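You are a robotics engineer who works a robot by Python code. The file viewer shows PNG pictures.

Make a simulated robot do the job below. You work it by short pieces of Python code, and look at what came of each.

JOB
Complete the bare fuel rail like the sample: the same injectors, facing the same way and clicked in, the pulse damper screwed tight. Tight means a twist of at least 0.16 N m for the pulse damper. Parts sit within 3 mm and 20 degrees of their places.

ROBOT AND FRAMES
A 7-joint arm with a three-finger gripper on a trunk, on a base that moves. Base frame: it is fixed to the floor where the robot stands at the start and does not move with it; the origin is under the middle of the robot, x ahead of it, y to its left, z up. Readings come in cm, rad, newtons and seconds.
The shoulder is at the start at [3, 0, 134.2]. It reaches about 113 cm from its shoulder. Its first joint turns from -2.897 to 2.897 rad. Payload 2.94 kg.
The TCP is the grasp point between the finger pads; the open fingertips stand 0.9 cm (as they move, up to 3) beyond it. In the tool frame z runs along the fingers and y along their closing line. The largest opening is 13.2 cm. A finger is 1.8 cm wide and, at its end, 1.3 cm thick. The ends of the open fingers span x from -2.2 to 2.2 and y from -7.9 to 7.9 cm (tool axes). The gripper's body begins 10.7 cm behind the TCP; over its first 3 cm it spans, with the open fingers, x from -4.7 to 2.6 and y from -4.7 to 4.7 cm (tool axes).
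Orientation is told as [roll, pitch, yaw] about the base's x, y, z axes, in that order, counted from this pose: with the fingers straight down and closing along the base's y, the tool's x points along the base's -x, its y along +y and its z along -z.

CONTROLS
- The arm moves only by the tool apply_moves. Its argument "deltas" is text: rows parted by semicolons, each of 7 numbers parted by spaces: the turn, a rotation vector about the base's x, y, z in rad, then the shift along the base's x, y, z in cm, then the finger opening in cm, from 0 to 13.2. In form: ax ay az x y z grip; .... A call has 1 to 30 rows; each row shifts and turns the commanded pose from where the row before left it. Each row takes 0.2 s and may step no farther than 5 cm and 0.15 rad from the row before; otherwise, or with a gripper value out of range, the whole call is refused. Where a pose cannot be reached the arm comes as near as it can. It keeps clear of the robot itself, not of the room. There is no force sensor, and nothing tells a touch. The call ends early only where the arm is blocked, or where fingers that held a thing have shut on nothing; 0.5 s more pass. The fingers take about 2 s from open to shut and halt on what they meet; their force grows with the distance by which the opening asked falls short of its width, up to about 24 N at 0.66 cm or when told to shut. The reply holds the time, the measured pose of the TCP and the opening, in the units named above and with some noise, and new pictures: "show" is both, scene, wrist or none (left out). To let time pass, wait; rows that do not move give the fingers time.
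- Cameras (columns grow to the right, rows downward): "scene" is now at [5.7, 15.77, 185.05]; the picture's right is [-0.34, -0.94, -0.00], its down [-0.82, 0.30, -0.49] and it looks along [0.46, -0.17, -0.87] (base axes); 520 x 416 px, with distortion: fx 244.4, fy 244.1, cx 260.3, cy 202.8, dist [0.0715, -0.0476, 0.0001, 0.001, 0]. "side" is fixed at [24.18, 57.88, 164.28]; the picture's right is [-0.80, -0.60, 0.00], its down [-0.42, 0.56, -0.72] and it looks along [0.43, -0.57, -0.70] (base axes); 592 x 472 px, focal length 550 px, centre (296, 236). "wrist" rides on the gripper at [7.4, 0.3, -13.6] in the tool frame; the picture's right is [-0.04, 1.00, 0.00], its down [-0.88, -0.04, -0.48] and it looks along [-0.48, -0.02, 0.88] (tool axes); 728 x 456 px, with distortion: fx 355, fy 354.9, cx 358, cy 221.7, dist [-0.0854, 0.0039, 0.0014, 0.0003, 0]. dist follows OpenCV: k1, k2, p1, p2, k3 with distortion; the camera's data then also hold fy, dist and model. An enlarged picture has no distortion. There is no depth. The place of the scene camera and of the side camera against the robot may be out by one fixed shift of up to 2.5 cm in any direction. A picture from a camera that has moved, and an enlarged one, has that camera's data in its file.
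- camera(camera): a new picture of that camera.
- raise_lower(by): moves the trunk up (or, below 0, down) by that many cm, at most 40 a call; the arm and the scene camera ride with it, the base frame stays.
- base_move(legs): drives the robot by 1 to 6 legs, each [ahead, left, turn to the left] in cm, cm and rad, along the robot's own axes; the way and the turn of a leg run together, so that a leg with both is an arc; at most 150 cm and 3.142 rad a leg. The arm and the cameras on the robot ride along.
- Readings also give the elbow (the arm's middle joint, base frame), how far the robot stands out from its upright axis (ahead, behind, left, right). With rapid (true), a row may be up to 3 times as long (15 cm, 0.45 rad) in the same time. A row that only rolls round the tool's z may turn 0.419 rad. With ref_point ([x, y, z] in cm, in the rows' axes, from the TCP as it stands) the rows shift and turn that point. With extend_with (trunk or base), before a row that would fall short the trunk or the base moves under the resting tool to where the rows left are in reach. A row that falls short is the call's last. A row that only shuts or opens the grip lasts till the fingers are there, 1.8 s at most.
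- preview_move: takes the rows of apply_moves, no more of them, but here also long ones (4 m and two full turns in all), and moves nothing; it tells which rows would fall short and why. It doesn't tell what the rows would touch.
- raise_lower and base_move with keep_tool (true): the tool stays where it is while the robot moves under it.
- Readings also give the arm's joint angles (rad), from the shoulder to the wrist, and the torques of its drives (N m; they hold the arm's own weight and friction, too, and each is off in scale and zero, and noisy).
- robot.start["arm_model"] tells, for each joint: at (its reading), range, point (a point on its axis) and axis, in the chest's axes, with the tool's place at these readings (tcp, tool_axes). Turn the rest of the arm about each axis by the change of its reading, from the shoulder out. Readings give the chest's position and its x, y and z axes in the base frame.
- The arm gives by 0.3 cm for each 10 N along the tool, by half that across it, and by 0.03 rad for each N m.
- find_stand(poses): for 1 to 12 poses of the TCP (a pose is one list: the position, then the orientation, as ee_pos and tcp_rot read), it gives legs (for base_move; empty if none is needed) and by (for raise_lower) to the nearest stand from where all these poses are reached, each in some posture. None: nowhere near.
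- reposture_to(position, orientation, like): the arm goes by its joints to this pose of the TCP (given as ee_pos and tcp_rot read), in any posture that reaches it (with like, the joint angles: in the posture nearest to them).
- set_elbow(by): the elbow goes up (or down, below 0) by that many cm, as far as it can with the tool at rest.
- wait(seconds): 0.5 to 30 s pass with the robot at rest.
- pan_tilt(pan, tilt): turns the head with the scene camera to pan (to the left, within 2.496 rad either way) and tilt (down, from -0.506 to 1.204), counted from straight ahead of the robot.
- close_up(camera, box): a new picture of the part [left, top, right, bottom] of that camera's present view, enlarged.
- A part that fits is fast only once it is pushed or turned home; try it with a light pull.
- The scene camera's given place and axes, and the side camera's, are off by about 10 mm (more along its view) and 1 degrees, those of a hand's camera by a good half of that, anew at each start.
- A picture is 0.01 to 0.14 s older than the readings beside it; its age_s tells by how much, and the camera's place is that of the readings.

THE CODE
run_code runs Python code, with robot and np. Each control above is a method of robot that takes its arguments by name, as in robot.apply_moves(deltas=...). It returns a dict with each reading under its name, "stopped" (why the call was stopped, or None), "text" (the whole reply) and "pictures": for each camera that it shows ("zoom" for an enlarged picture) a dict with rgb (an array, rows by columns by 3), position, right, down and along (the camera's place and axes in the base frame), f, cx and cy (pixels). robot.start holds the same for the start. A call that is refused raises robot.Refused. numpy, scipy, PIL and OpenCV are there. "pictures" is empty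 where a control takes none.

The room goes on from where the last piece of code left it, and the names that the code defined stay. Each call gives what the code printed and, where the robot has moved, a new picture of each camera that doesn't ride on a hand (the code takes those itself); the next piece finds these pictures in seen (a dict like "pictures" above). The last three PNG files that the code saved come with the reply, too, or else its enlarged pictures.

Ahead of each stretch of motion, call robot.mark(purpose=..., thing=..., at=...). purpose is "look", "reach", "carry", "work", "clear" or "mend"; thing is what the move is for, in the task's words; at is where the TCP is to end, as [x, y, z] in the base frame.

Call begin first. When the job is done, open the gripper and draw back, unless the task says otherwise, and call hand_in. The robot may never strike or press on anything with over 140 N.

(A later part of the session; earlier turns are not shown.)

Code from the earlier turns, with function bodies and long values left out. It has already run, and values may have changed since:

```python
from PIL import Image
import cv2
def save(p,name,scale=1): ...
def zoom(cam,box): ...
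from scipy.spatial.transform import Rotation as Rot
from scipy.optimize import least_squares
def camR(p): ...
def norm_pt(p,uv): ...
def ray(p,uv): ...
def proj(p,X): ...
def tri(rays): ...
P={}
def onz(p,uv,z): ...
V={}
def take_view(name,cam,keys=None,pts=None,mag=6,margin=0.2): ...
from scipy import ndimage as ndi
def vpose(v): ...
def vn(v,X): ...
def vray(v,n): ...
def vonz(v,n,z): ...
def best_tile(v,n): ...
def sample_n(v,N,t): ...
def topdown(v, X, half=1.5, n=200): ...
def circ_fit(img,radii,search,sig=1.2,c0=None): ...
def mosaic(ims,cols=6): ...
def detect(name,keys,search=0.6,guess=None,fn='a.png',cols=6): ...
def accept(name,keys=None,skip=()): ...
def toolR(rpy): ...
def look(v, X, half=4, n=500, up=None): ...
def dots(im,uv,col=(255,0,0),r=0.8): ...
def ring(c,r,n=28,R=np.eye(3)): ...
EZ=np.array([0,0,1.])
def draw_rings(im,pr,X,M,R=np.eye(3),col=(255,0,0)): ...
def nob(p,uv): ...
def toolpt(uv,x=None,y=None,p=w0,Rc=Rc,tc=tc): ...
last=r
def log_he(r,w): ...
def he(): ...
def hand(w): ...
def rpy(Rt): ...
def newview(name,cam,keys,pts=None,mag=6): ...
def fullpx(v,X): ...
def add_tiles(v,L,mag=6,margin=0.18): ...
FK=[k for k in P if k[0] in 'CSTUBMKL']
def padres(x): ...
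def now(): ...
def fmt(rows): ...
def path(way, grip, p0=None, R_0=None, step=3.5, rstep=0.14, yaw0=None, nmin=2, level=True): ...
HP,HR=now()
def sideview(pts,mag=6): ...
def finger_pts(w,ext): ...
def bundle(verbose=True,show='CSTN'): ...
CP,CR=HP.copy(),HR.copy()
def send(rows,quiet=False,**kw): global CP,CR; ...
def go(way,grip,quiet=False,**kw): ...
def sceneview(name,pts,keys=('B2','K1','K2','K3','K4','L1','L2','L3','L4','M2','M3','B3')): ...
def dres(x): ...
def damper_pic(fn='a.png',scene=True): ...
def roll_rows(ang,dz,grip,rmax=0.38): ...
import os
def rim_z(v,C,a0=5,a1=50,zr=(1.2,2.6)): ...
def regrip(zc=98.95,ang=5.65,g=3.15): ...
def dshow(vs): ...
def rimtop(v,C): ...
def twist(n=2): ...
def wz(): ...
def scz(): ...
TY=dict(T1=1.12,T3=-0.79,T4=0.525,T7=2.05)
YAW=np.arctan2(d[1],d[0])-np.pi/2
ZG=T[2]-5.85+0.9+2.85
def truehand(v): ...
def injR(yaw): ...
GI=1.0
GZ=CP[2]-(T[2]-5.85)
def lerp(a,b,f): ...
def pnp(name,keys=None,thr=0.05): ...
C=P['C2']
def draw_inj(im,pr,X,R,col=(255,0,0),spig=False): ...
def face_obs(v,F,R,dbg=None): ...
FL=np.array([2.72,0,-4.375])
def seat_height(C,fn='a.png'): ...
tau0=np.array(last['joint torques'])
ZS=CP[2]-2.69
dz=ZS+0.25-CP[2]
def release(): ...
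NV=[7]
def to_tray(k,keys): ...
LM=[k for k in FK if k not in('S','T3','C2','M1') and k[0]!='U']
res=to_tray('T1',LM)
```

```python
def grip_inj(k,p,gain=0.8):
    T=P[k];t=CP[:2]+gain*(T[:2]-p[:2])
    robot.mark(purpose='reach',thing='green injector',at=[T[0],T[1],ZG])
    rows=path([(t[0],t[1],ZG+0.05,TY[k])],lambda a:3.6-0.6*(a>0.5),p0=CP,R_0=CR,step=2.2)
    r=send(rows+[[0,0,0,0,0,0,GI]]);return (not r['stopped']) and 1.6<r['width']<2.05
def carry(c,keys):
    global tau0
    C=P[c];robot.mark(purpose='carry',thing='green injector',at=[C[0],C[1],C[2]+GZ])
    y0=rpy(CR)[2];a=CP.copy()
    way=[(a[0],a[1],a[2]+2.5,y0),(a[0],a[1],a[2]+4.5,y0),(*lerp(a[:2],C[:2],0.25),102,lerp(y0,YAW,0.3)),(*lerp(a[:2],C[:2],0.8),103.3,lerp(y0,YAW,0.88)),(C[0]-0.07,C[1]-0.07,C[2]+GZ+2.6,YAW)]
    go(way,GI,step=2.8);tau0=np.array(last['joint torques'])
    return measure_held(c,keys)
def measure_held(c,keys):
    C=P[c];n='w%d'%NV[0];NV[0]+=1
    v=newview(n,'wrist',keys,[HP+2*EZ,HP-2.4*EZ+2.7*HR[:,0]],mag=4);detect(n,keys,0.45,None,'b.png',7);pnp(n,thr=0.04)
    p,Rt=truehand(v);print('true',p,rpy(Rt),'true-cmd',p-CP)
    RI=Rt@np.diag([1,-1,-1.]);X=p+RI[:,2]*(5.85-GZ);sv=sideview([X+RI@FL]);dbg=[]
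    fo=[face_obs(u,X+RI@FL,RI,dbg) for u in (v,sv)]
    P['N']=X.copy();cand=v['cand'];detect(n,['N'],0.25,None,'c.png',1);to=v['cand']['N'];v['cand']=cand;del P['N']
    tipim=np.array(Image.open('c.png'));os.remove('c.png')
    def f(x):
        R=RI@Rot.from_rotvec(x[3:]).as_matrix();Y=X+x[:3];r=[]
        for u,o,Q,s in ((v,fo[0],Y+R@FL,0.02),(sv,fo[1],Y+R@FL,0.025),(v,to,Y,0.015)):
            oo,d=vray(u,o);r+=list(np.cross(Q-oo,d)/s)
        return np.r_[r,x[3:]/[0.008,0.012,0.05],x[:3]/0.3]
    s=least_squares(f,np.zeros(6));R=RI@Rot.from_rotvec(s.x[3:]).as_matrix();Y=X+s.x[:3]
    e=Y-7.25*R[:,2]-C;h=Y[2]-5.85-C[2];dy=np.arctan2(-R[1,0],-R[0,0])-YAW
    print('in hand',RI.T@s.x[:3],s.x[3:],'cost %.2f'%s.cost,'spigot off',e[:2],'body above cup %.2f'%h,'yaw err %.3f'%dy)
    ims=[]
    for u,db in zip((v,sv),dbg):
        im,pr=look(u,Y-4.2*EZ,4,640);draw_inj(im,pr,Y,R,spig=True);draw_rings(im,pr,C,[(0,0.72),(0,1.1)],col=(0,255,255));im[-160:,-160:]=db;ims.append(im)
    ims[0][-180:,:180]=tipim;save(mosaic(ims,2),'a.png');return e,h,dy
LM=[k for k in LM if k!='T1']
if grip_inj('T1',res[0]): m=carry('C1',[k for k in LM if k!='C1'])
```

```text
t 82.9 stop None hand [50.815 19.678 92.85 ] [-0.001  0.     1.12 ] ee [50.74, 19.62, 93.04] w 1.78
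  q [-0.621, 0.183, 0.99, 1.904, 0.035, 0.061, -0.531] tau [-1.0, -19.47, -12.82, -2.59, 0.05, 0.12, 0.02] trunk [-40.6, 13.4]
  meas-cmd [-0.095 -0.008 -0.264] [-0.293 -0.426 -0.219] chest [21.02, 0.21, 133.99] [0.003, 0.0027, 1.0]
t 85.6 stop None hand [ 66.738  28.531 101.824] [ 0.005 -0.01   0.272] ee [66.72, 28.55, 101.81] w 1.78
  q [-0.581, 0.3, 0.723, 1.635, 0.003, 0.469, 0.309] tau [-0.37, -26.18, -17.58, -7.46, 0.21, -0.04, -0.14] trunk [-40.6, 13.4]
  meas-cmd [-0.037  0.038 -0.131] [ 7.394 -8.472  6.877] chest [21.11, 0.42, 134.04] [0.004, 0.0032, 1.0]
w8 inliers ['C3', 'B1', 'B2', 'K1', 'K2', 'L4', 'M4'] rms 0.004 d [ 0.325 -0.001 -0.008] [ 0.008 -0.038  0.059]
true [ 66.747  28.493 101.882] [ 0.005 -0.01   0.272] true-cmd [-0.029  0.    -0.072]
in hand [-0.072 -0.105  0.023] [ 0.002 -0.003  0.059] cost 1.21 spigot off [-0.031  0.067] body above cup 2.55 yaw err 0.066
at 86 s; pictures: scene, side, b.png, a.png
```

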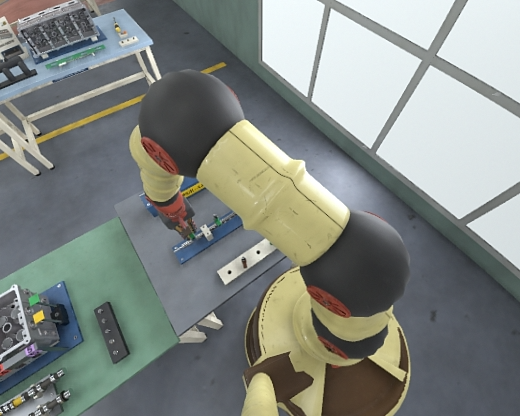

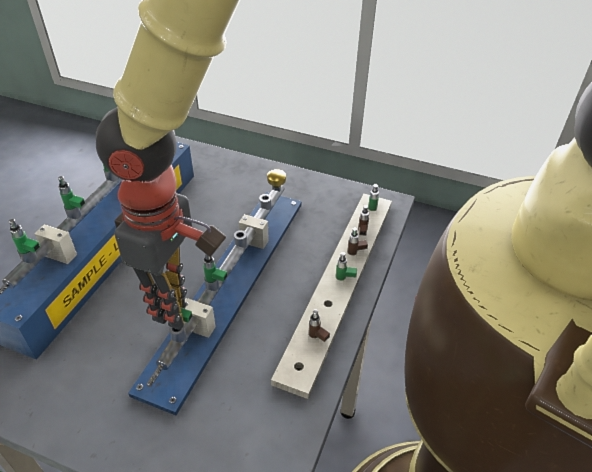

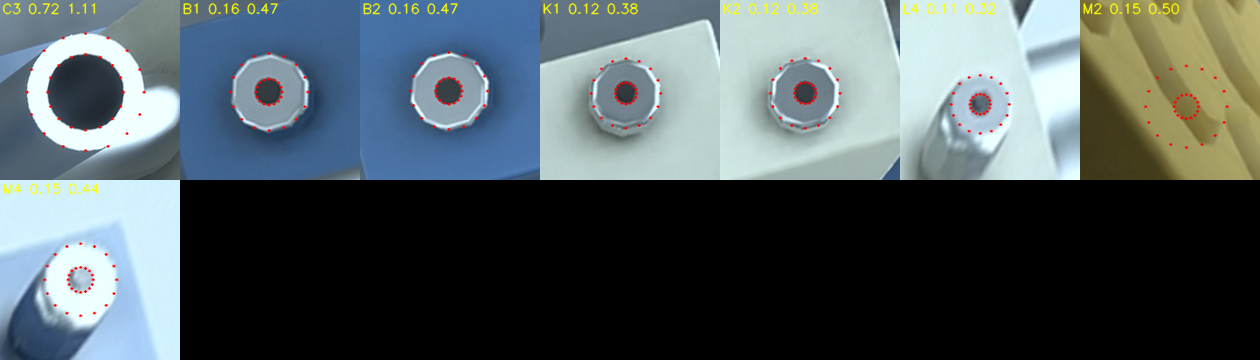

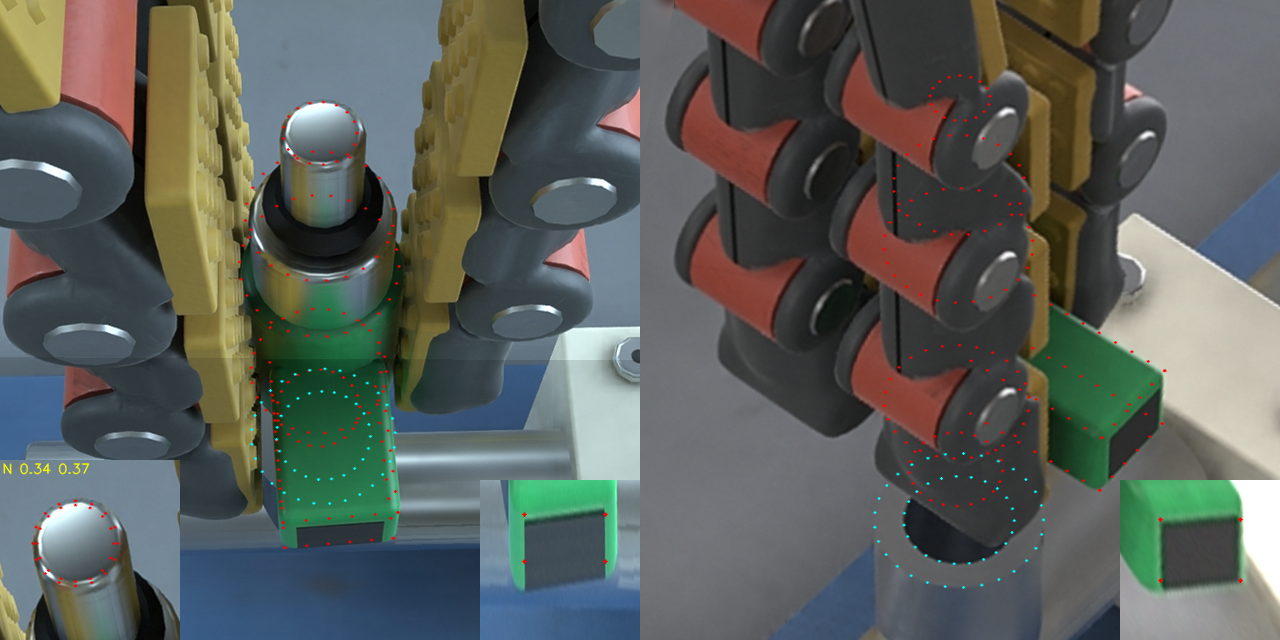

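```python
def face_obs(v,F,R,dbg=None):
    n=160;g=(np.arange(n)-(n-1)/2)/80.
    G=F+g[None,:,None]*R[:,1]-g[:,None,None]*R[:,2]
    t=best_tile(v,vn(v,F)[0])
    if t is None: return None
    im=sample_n(v,vn(v,G.reshape(-1,3)).reshape(n,n,2),t);f=ndi.gaussian_filter(im.astype(float),(1,1,0))
    gr=f[...,1]-(f[...,0]+f[...,2])/2
    a,b,o_=41,31,5;box=lambda a,b: ndi.uniform_filter(gr,(2*b+1,2*a+1))*(2*b+1)*(2*a+1)
    sc_=(box(a+o_,b+o_)-box(a,b))/((2*(b+o_)+1)*(2*(a+o_)+1)-(2*b+1)*(2*a+1))-3*box(a,b)/((2*b+1)*(2*a+1));sc_[:35]=-1e3;sc_[-35:]=-1e3;sc_[:,:45]=-1e3;sc_[:,-45:]=-1e3
    cy,cx=np.unravel_index(sc_.argmax(),sc_.shape)
    px=ndi.gaussian_filter1d(gr[cy-15:cy+16].mean(0),1.5,order=1);py=ndi.gaussian_filter1d(gr[:,cx-20:cx+21].mean(1),2,order=1)
    def pk(p,c,s,w=10): lo=max(0,c-w);return lo+np.argmax(s*p[lo:c+w+1])
    x0,x1,y0=pk(px,cx-a,-1),pk(px,cx+a,1),pk(py,cy-b,-1,14);y1=y0+(68 if v['cam']=='wrist' else 62)
    if v['cam']=='wrist': y0+=6
    if dbg is not None:
        im=cv2.convertScaleAbs(im,alpha=1.5);dots(im,[(x0,y0),(x1,y0),(x0,y1),(x1,y1)],r=1.5);dbg.append(im)
    return vn(v,F+((x0+x1)/2-(n-1)/2)/80*R[:,1]-((y0+y1)/2-(n-1)/2)/80*R[:,2])[0]
m=measure_held('C1',[k for k in LM if k!='C1'])
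```

```text
w9 inliers ['C3', 'B1', 'B2', 'K1', 'K2', 'L4', 'M4'] rms 0.005 d [ 0.275  0.021 -0.034] [ 0.009 -0.037  0.058]
true [ 66.747  28.494 101.882] [ 0.005 -0.01   0.272] true-cmd [-0.028  0.001 -0.073]
in hand [-0.073 -0.085  0.021] [ 0.002 -0.01   0.047] cost 1.62 spigot off [-0.074  0.036] body above cup 2.55 yaw err 0.054
at 86 s; pictures: b.png, a.png
```

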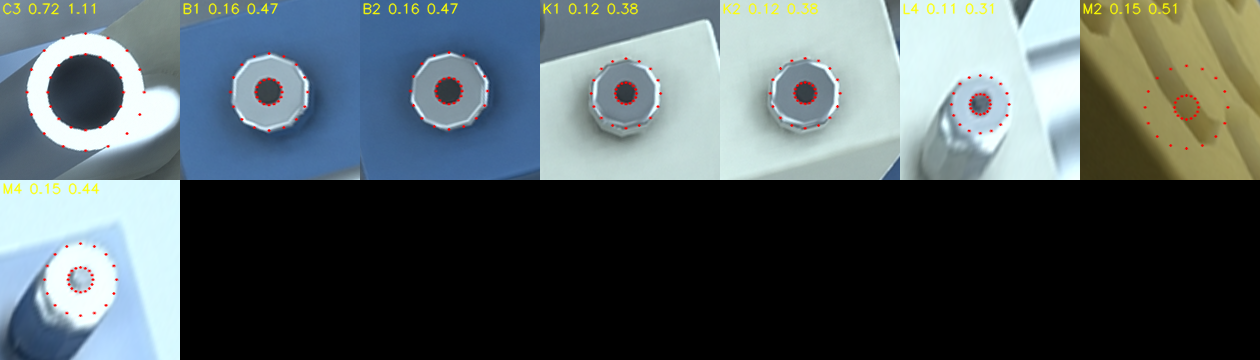

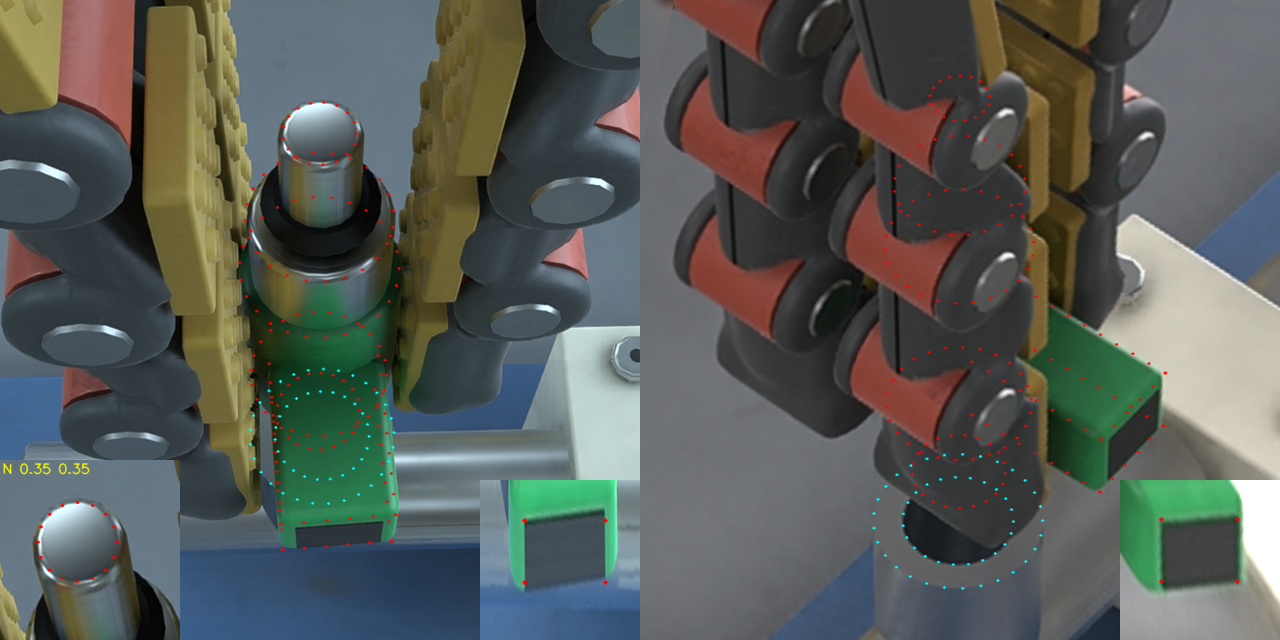

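```python
def insert(c,e,h,dy):
    C=P[c];ZS=CP[2]-h
    robot.mark(purpose='carry',thing='green injector',at=[C[0],C[1],ZS])
    rows=[[0,0,-dy*f,-e[0]*f,-e[1]*f,-0.4,GI] for f in (0.6,0.4)]+[[0,0,0,0,0,-(h+0.25-0.8)/4,GI]]*4
    r=send(rows);print('dtau',np.array(last['joint torques'])-tau0);q=seat_height(C,'a.png')
    if r['stopped'] or q[2]>0.35: print('NOT DOWN');return False
    robot.mark(purpose='work',thing='green injector',at=[C[0],C[1],ZS])
    send([[0,0,0,0,0,-0.26,GI]]*2);print('press dtau',np.array(last['joint torques'])-tau0);q=seat_height(C,'a.png')
    if q[2]>0.1: print('NOT HOME');return False
    dz=ZS+0.2-CP[2]
    send([[0,0,0,0,0,dz/3,GI]]*3);print('pull dtau',np.array(last['joint torques'])-tau0);q2=seat_height(C,'b.png')
    save(np.hstack([np.array(Image.open(f)) for f in('a.png','b.png')]),'c.png');os.remove('a.png');os.remove('b.png')
    return q2[2]-q[2]<0.04
print(insert('C1',np.array([-0.055,0.05]),2.55,0.06))
```

```text
t 87.3 stop None hand [66.872 28.548 99.047] [ 0.004 -0.007  0.207] ee [66.81, 28.41, 99.07] w 1.78
  q [-0.579, 0.347, 0.74, 1.609, 0.005, 0.429, 0.372] tau [0.44, -25.56, -14.5, -4.95, -0.05, 0.76, -0.08] trunk [-40.6, 13.4]
  meas-cmd [ 0.042  0.105 -0.107] [ 5.003 -5.675  1.797] chest [21.15, 0.47, 134.05] [0.0043, 0.0036, 1.0]
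dtau [ 0.81  0.62  3.08  2.51 -0.26  0.8   0.06]
plug face off its place: side -0.056 height -0.025
t 87.9 stop None hand [66.874 28.548 99.045] [ 0.004 -0.008  0.207] ee [66.81, 28.41, 99.07] w 1.78
  q [-0.579, 0.351, 0.74, 1.606, 0.007, 0.429, 0.37] tau [0.43, -21.0, -12.11, -3.86, -0.13, 0.25, -0.11] trunk [-40.6, 13.4]
  meas-cmd [0.044 0.105 0.41 ] [ 5.834 -6.526  1.569] chest [20.96, 0.29, 134.19] [0.0032, 0.0032, 1.0]
press dtau [ 0.8   5.18  5.47  3.6  -0.34  0.29  0.03]
plug face off its place: side -0.056 height -0.025
t 88.8 stop None hand [66.875 28.547 99.04 ] [ 0.004 -0.007  0.207] ee [66.81, 28.41, 99.07] w 1.78
  q [-0.578, 0.342, 0.742, 1.614, 0.007, 0.426, 0.368] tau [0.66, -30.49, -18.08, -5.02, -0.14, 1.47, -0.09] trunk [-40.6, 13.4]
  meas-cmd [ 0.045  0.104 -0.565] [ 5.756 -5.86   1.614] chest [21.33, 0.55, 134.01] [0.0053, 0.0046, 1.0]
pull dtau [ 1.03 -4.31 -0.5   2.44 -0.35  1.51  0.05]
plug face off its place: side -0.056 height -0.025
True
at 89 s; pictures: scene, side, c.png
```

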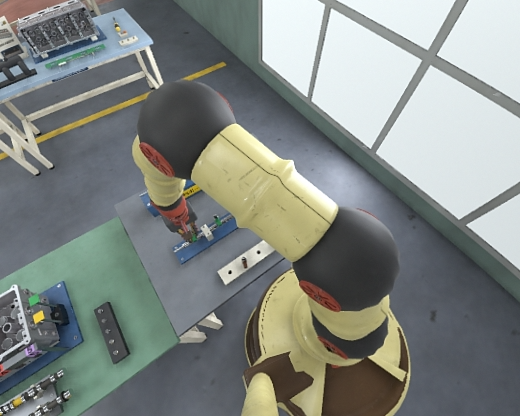

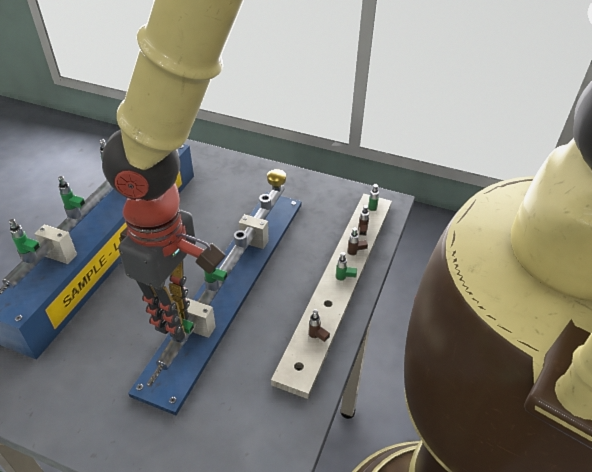

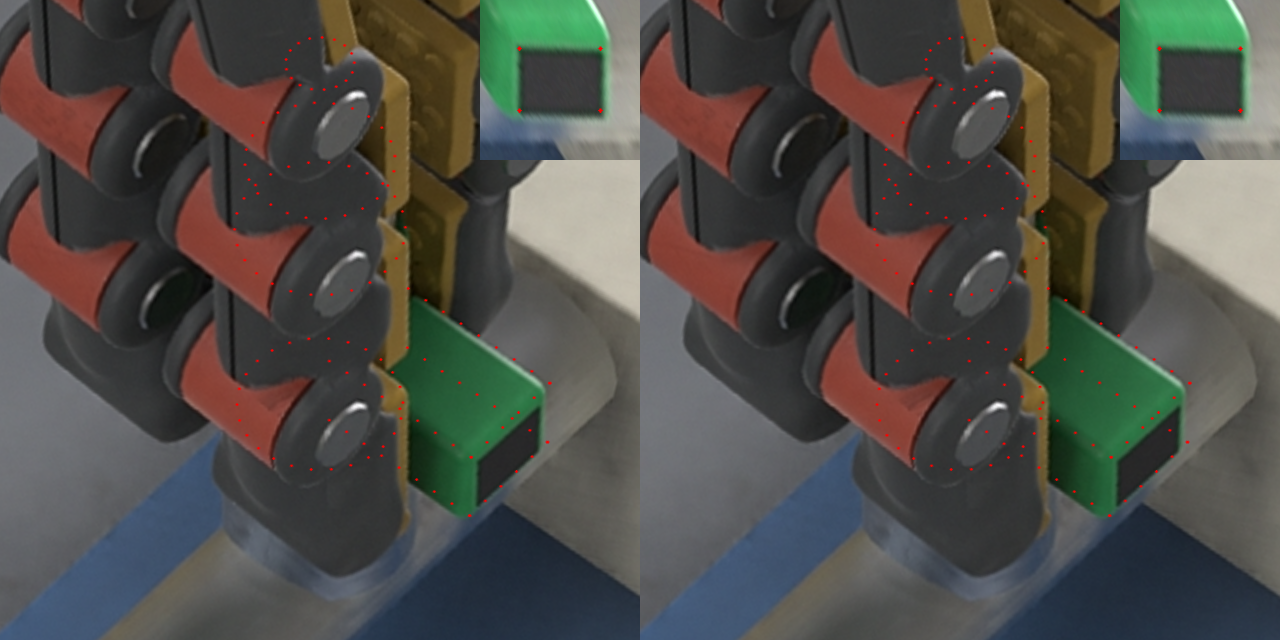

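```python
def release():
    robot.mark(purpose='clear',thing='green injector',at=[CP[0],CP[1],105.0])
    rows=[[0,0,0,0,0,0,3.3]]+path([(CP[0],CP[1],105.0,rpy(CR)[2])],3.3,p0=CP,R_0=CR,step=3.0)
    return send(rows,quiet=True)
LM=[k for k in LM if k!='C1']
release();res=to_tray('T4',LM)
```

```text
every row is in reach
t 93.3 stop None hand [55.904  0.434 99.219] [ 0.003 -0.008  0.527] ee [55.87, 0.48, 99.19] w 3.61
  q [-0.002, 0.019, 0.923, 2.039, 0.051, 0.154, -0.572] tau [-1.25, -16.69, -13.12, -3.14, 0.21, -0.01, -0.19] trunk [-40.6, 13.4]
  meas-cmd [ 0.02   0.012 -0.081] [ 6.8   -5.457  1.635] chest [20.95, 0.11, 134.08] [0.003, 0.0009, 1.0]
w10 inliers ['C3', 'T2', 'T4', 'B2', 'B3', 'K3', 'K4'] rms 0.017 d [0.816 0.706 0.501] [-0.072 -0.092  0.008]
true [55.832  0.343 99.227] [ 0.004 -0.008  0.527] true-cmd [-0.052 -0.08  -0.073] true-T [-0.112 -0.12   4.077]
at 93 s; pictures: scene, side, b.png, a.png
```

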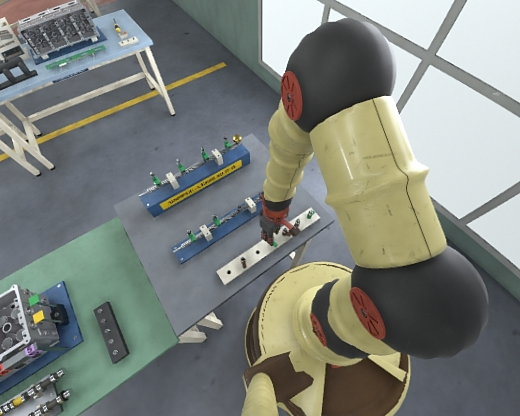

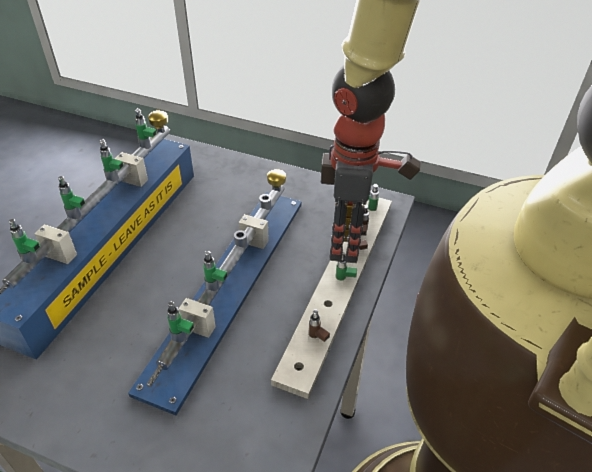

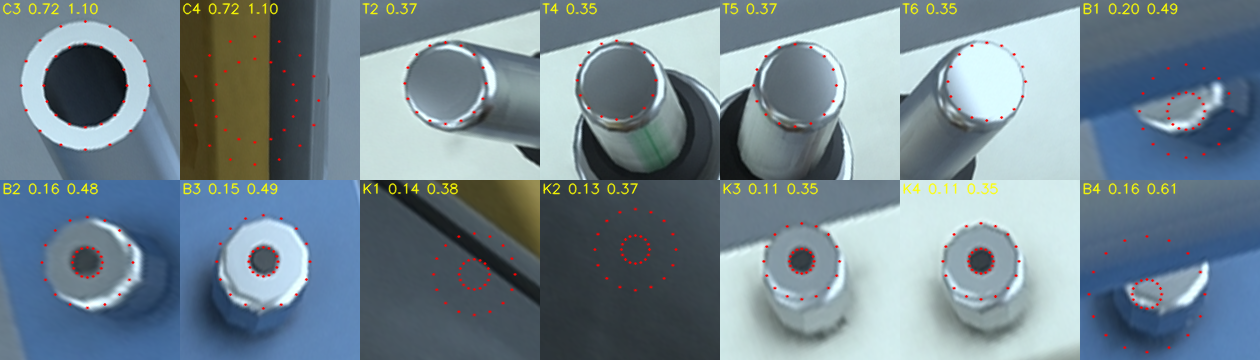

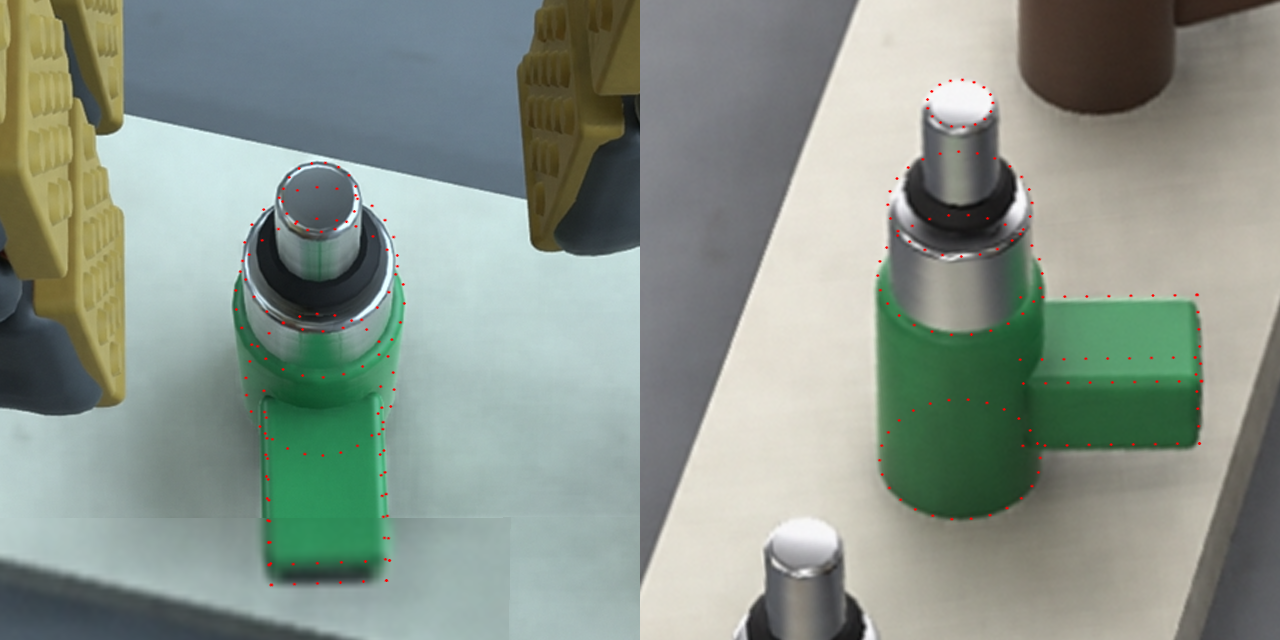

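```python
TY['T4']=0.515
LM=[k for k in LM if k not in('T4','C3')]
if grip_inj('T4',res[0],1.0): m=carry('C3',LM)
```

```text
t 95.6 stop None hand [55.827  0.55  93.011] [0.004 0.001 0.518] ee [55.88, 0.47, 93.03] w 1.82
  q [-0.009, 0.157, 1.014, 1.922, 0.077, 0.047, -0.583] tau [-1.19, -18.57, -12.3, -2.68, 0.13, 0.0, -0.06] trunk [-40.6, 13.4]
  meas-cmd [-0.17   0.008 -0.103] [3.096 2.996 3.456] chest [21.04, 0.09, 134.04] [0.0035, 0.0009, 1.0]
t 98.3 stop None hand [ 72.238   7.812 101.766] [ 0.002 -0.002  0.27 ] ee [72.21, 7.61, 101.97] w 1.82
  q [-0.152, 0.26, 0.74, 1.689, 0.007, 0.445, -0.12] tau [-1.43, -24.4, -16.93, -7.02, 0.03, -0.02, -0.01] trunk [-40.6, 13.4]
  meas-cmd [-0.136 -0.017 -0.189] [ 2.849 -1.533  4.523] chest [21.2, 0.22, 134.03] [0.0045, 0.0015, 1.0]
w11 inliers ['C4', 'B3', 'K1', 'K2', 'K3', 'K4', 'M3', 'M2', 'B4'] rms 0.008 d [ 0.215 -1.076 -0.701] [ 0.047 -0.183  0.089]
true [ 72.285   7.629 101.855] [ 0.002 -0.003  0.269] true-cmd [-0.089 -0.199 -0.1  ]
in hand [-0.047 -0.096 -0.019] [ 0.001 -0.007  0.034] cost 0.72 spigot off [-0.169 -0.171] body above cup 2.48 yaw err 0.037
at 98 s; pictures: scene, side, b.png, a.png
```

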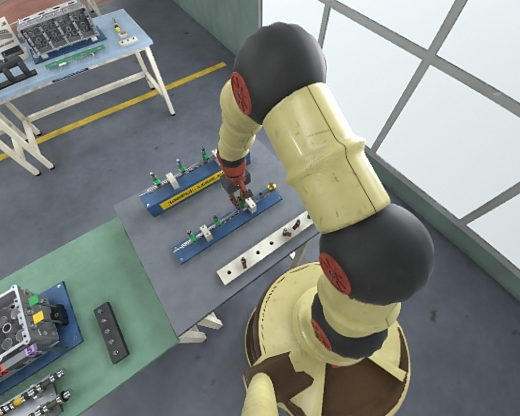

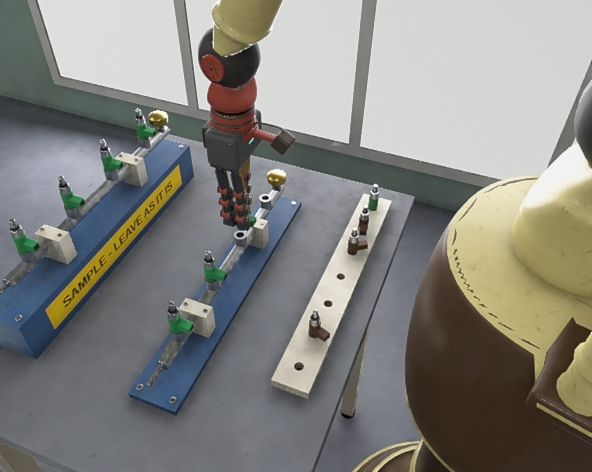

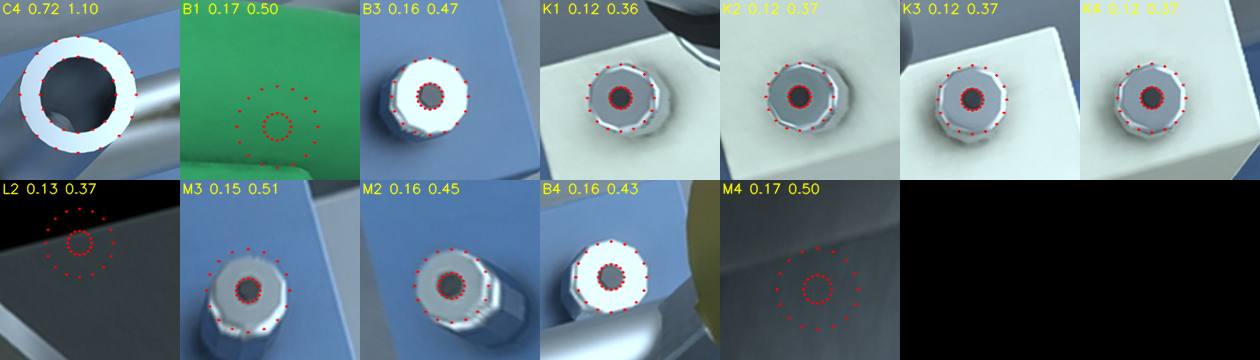

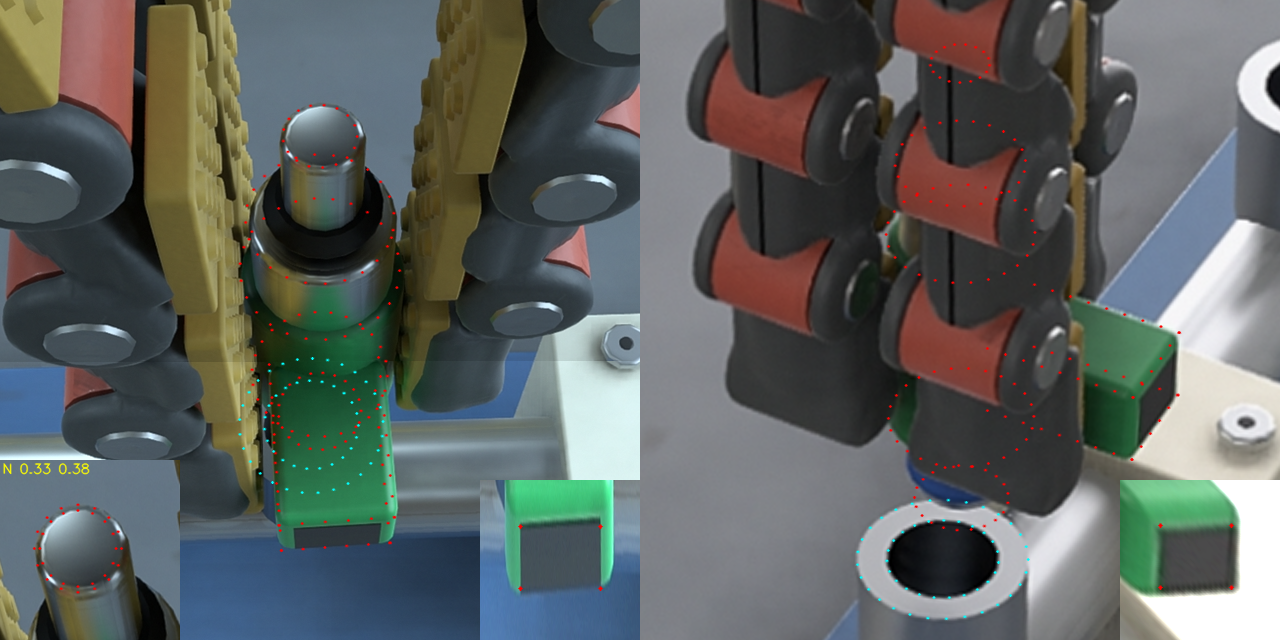

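```python
print(insert('C3',np.array([-0.15,-0.16]),2.48,0.037))
```

```text
t 99.9 stop None hand [72.378  7.945 99.151] [0.003 0.003 0.234] ee [72.54, 8.0, 99.32] w 1.82
  q [-0.155, 0.312, 0.757, 1.658, 0.007, 0.41, -0.082] tau [-1.69, -26.01, -16.69, -7.02, 0.07, -0.42, 0.02] trunk [-40.6, 13.4]
  meas-cmd [-0.146 -0.043 -0.074] [2.332 3.115 5.515] chest [21.22, 0.19, 134.03] [0.0047, 0.0013, 1.0]
dtau [-0.26 -1.61  0.24  0.    0.04 -0.4   0.03]
plug face off its place: side -0.063 height -0.012
t 100.5 stop None hand [72.409  7.848 99.145] [-0.    -0.001  0.235] ee [72.53, 8.0, 99.32] w 1.82
  q [-0.157, 0.318, 0.757, 1.653, 0.003, 0.412, -0.079] tau [-2.05, -19.62, -12.23, -6.3, 0.29, -0.79, 0.0] trunk [-40.6, 13.4]
  meas-cmd [-0.115 -0.141  0.44 ] [-0.277 -0.733  6.616] chest [21.08, 0.07, 134.03] [0.003, 0.001, 1.0]
press dtau [-0.62  4.78  4.7   0.72  0.26 -0.77  0.01]
plug face off its place: side -0.063 height -0.012
t 101.3 stop None hand [72.41   7.853 99.14 ] [-0.001  0.     0.235] ee [72.53, 8.0, 99.32] w 1.82
  q [-0.157, 0.309, 0.759, 1.662, 0.002, 0.408, -0.077] tau [-2.44, -30.36, -19.61, -8.41, 0.26, 0.0, -0.04] trunk [-40.6, 13.4]
  meas-cmd [-0.114 -0.135 -0.535] [-0.693 -0.072  6.775] chest [21.37, 0.25, 134.09] [0.0053, 0.0013, 1.0]
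pull dtau [-1.01 -5.96 -2.68 -1.39  0.23  0.02 -0.03]
plug face off its place: side -0.063 height -0.012
True
at 101 s; pictures: scene, side, c.png
```

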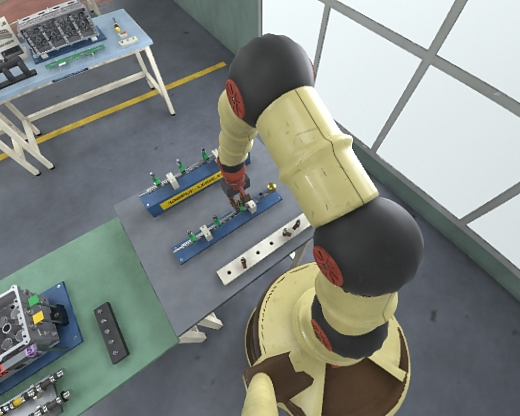

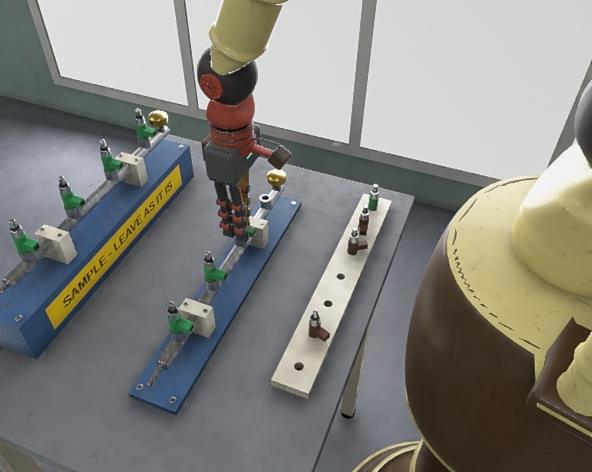

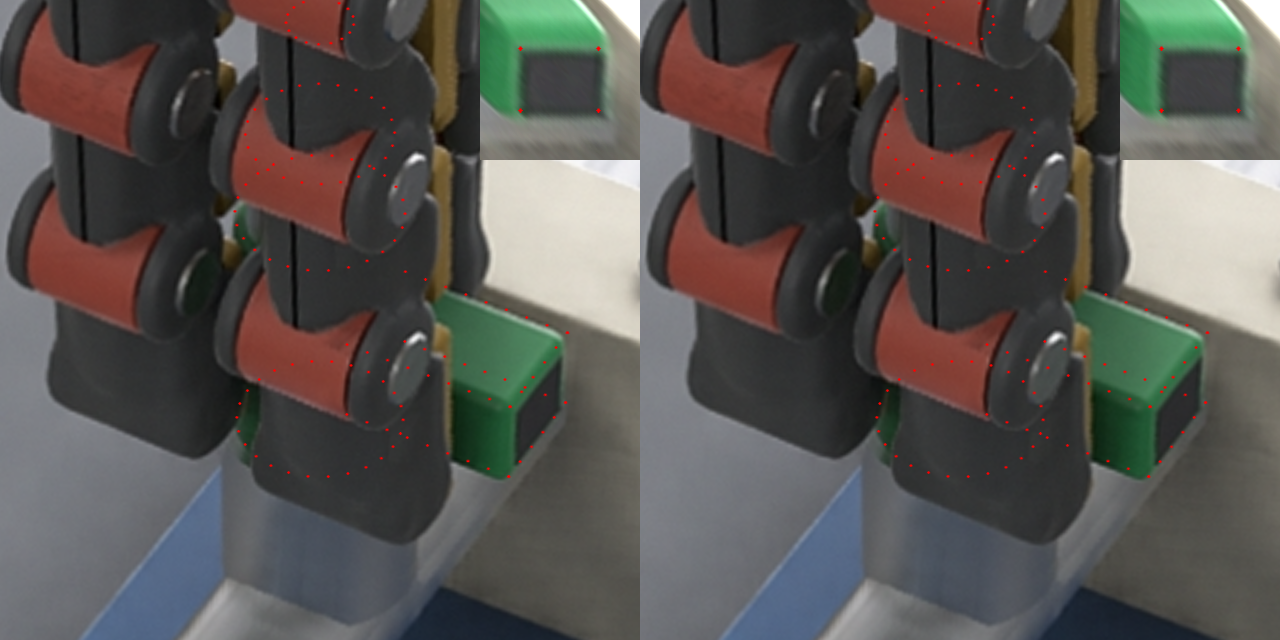

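```python
release();res=to_tray('T7',LM)
```

```text
every row is in reach
t 107.6 stop None hand [ 61.013 -18.57   99.112] [-0.001 -0.004  2.051] ee [60.91, -18.62, 99.03] w 3.58
  q [0.469, 0.18, 0.838, 1.824, 0.014, 0.3, -2.532] tau [-0.93, -22.23, -15.23, -5.19, 0.08, 0.03, -0.05] trunk [-40.6, 13.4]
  meas-cmd [ 0.113  0.127 -0.188] [4.366 0.864 1.088] chest [21.01, -0.01, 134.05] [0.0036, -0.0007, 1.0]
w12 inliers ['C4', 'T5', 'T6', 'T7', 'B3', 'K3', 'K4', 'B4'] rms 0.018 d [ 0.994  0.669 -1.262] [-0.027 -0.104 -0.036]
true [ 60.986 -18.674  99.076] [-0.001 -0.005  2.05 ] true-cmd [ 0.086  0.023 -0.224] true-T [ 0.026 -0.017  3.928]
at 108 s; pictures: scene, side, b.png, a.png
```

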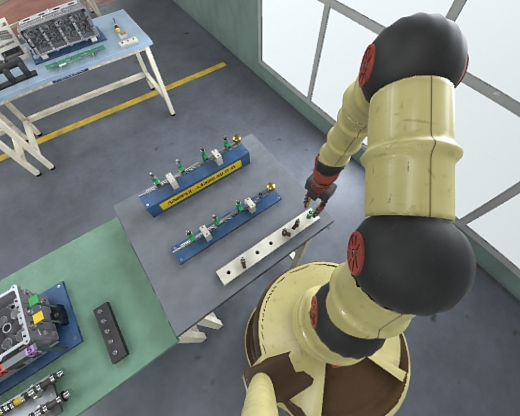

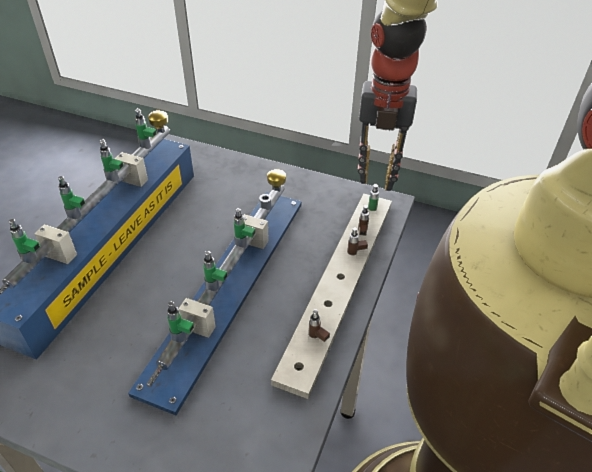

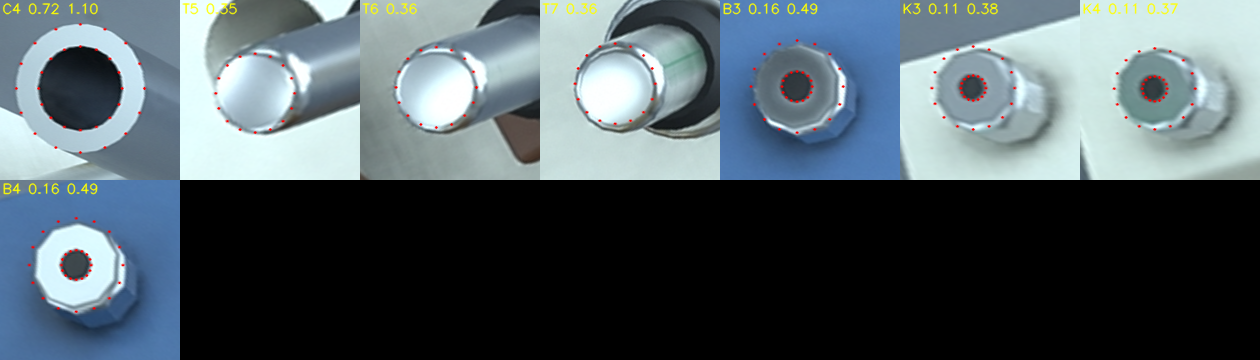

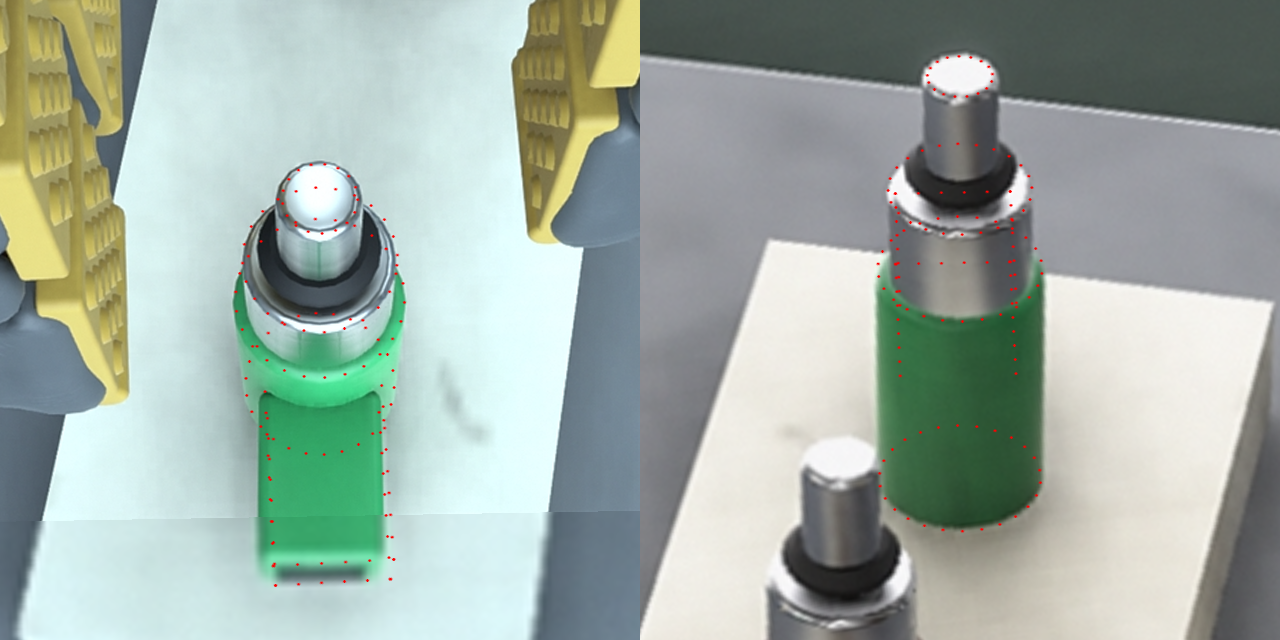

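```python
TY['T7']=2.01
LM=[k for k in LM if k not in('T7','C4')]
if grip_inj('T7',res[0],1.0): m=carry('C4',LM)
```

```text
t 109.8 stop None hand [ 60.953 -18.721  92.951] [ 0.001 -0.008  2.01 ] ee [60.97, -18.74, 92.89] w 1.83
  q [0.473, 0.309, 0.894, 1.738, 0.03, 0.202, -2.51] tau [-1.25, -23.67, -14.45, -4.58, 0.02, 0.03, -0.04] trunk [-40.6, 13.4]
  meas-cmd [ 0.079 -0.041 -0.163] [7.271 4.044 0.502] chest [21.05, -0.03, 134.04] [0.0038, -0.0008, 1.0]
t 114.5 stop None hand [ 75.076  -2.591 101.907] [ 0.002 -0.004  0.265] ee [75.0, -2.56, 101.9] w 1.83
  q [0.056, 0.304, 0.716, 1.637, 0.01, 0.48, -0.326] tau [-1.13, -27.04, -16.92, -7.66, 0.05, -0.08, -0.06] trunk [-40.6, 13.4]
  meas-cmd [-0.089 -0.09  -0.05 ] [ 3.105 -2.989 -0.508] chest [21.26, 0.14, 134.07] [0.0048, 0.0006, 1.0]
w13 inliers ['B3', 'K3', 'K4', 'L2', 'M3', 'M4'] rms 0.005 d [ 1.432  0.888 -0.593] [0.006 0.004 0.048]
true [ 75.082  -2.586 101.954] [ 0.004 -0.003  0.264] true-cmd [-0.083 -0.086 -0.002]
in hand [-0.111 -0.079  0.225] [-0.    -0.001 -0.002] cost 2.54 spigot off [-0.066 -0.03 ] body above cup 2.82 yaw err -0.003
at 115 s; pictures: scene, side, b.png, a.png
```

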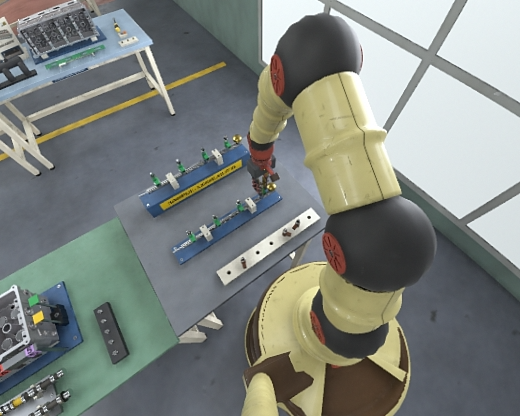

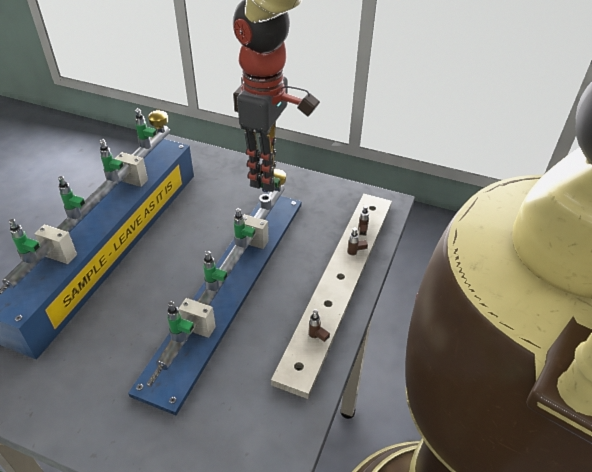

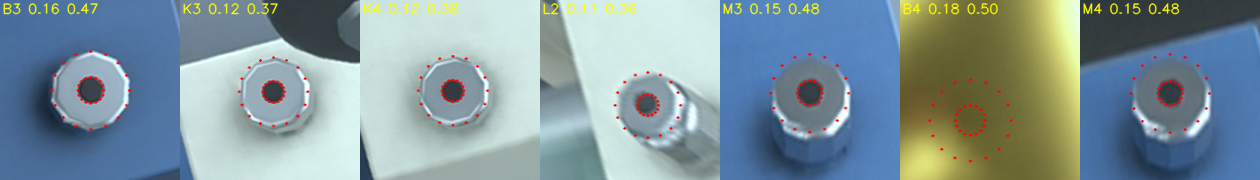

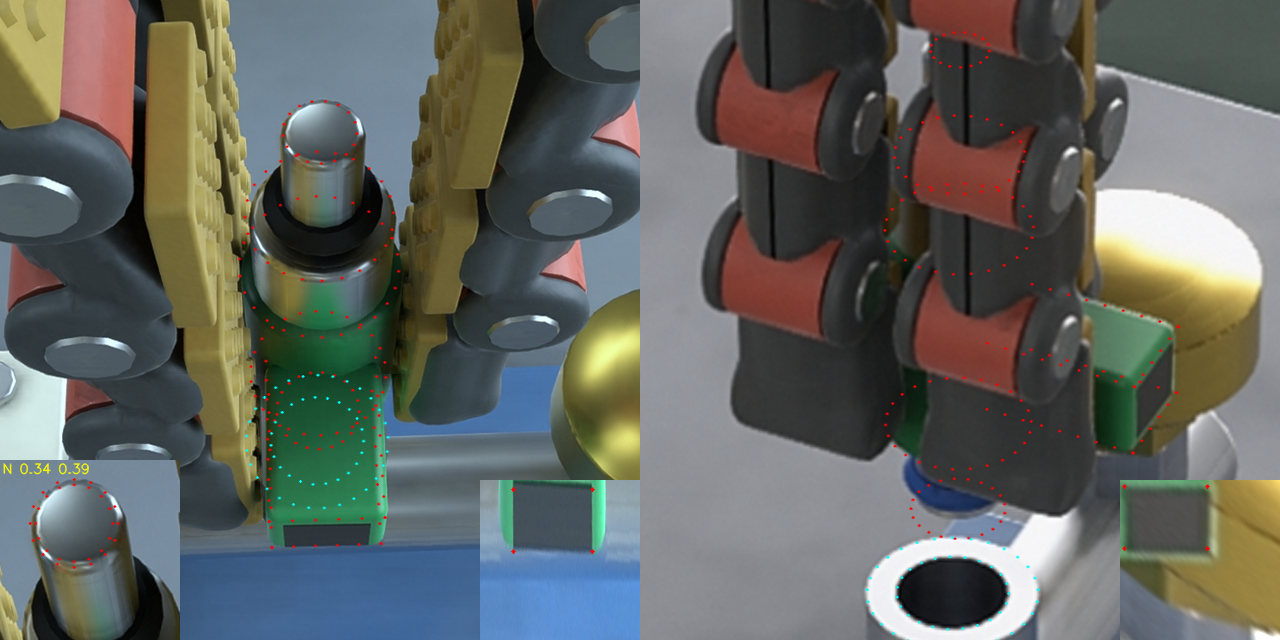

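```python
print(insert('C4',np.array([-0.05,-0.03]),2.8,0.0))
```

```text
t 116.1 stop None hand [75.212 -2.408 99.086] [ 0.005 -0.001  0.265] ee [75.2, -2.45, 99.1] w 1.81
  q [0.054, 0.36, 0.733, 1.604, 0.012, 0.442, -0.328] tau [0.1, -25.66, -17.18, -8.97, 0.04, -1.02, -0.05] trunk [-40.6, 13.4]
  meas-cmd [-0.003  0.063  0.179] [ 4.825  0.252 -0.595] chest [21.1, 0.25, 134.05] [0.0037, 0.001, 1.0]
dtau [ 1.23  1.38 -0.26 -1.31 -0.01 -0.94  0.01]
plug face off its place: side -0.150 height 0.062
t 116.6 stop None hand [75.227 -2.41  99.055] [ 0.005 -0.002  0.265] ee [75.22, -2.44, 99.07] w 1.81
  q [0.054, 0.367, 0.731, 1.599, 0.014, 0.443, -0.33] tau [-0.38, -20.38, -13.37, -7.21, 0.08, -1.7, -0.01] trunk [-40.6, 13.4]
  meas-cmd [0.012 0.06  0.669] [ 5.593 -0.839 -0.999] chest [20.96, 0.18, 134.02] [0.002, 0.0009, 1.0]
press dtau [ 0.75  6.66  3.55  0.45  0.03 -1.62  0.05]
plug face off its place: side -0.131 height 0.000
t 117.4 stop None hand [75.134 -2.573 98.964] [ 0.005 -0.001  0.267] ee [75.25, -2.43, 99.09] w 1.81
  q [0.056, 0.358, 0.735, 1.607, 0.014, 0.44, -0.332] tau [0.12, -30.27, -19.76, -8.52, -0.18, -0.22, 0.04] trunk [-40.6, 13.4]
  meas-cmd [-0.081 -0.103 -0.393] [4.894 0.61  1.351] chest [21.27, 0.22, 134.09] [0.0048, 0.0011, 1.0]
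pull dtau [ 1.25 -3.23 -2.84 -0.86 -0.23 -0.14  0.1 ]
plug face off its place: side -0.125 height 0.000
True
at 117 s; pictures: scene, side, c.png
```

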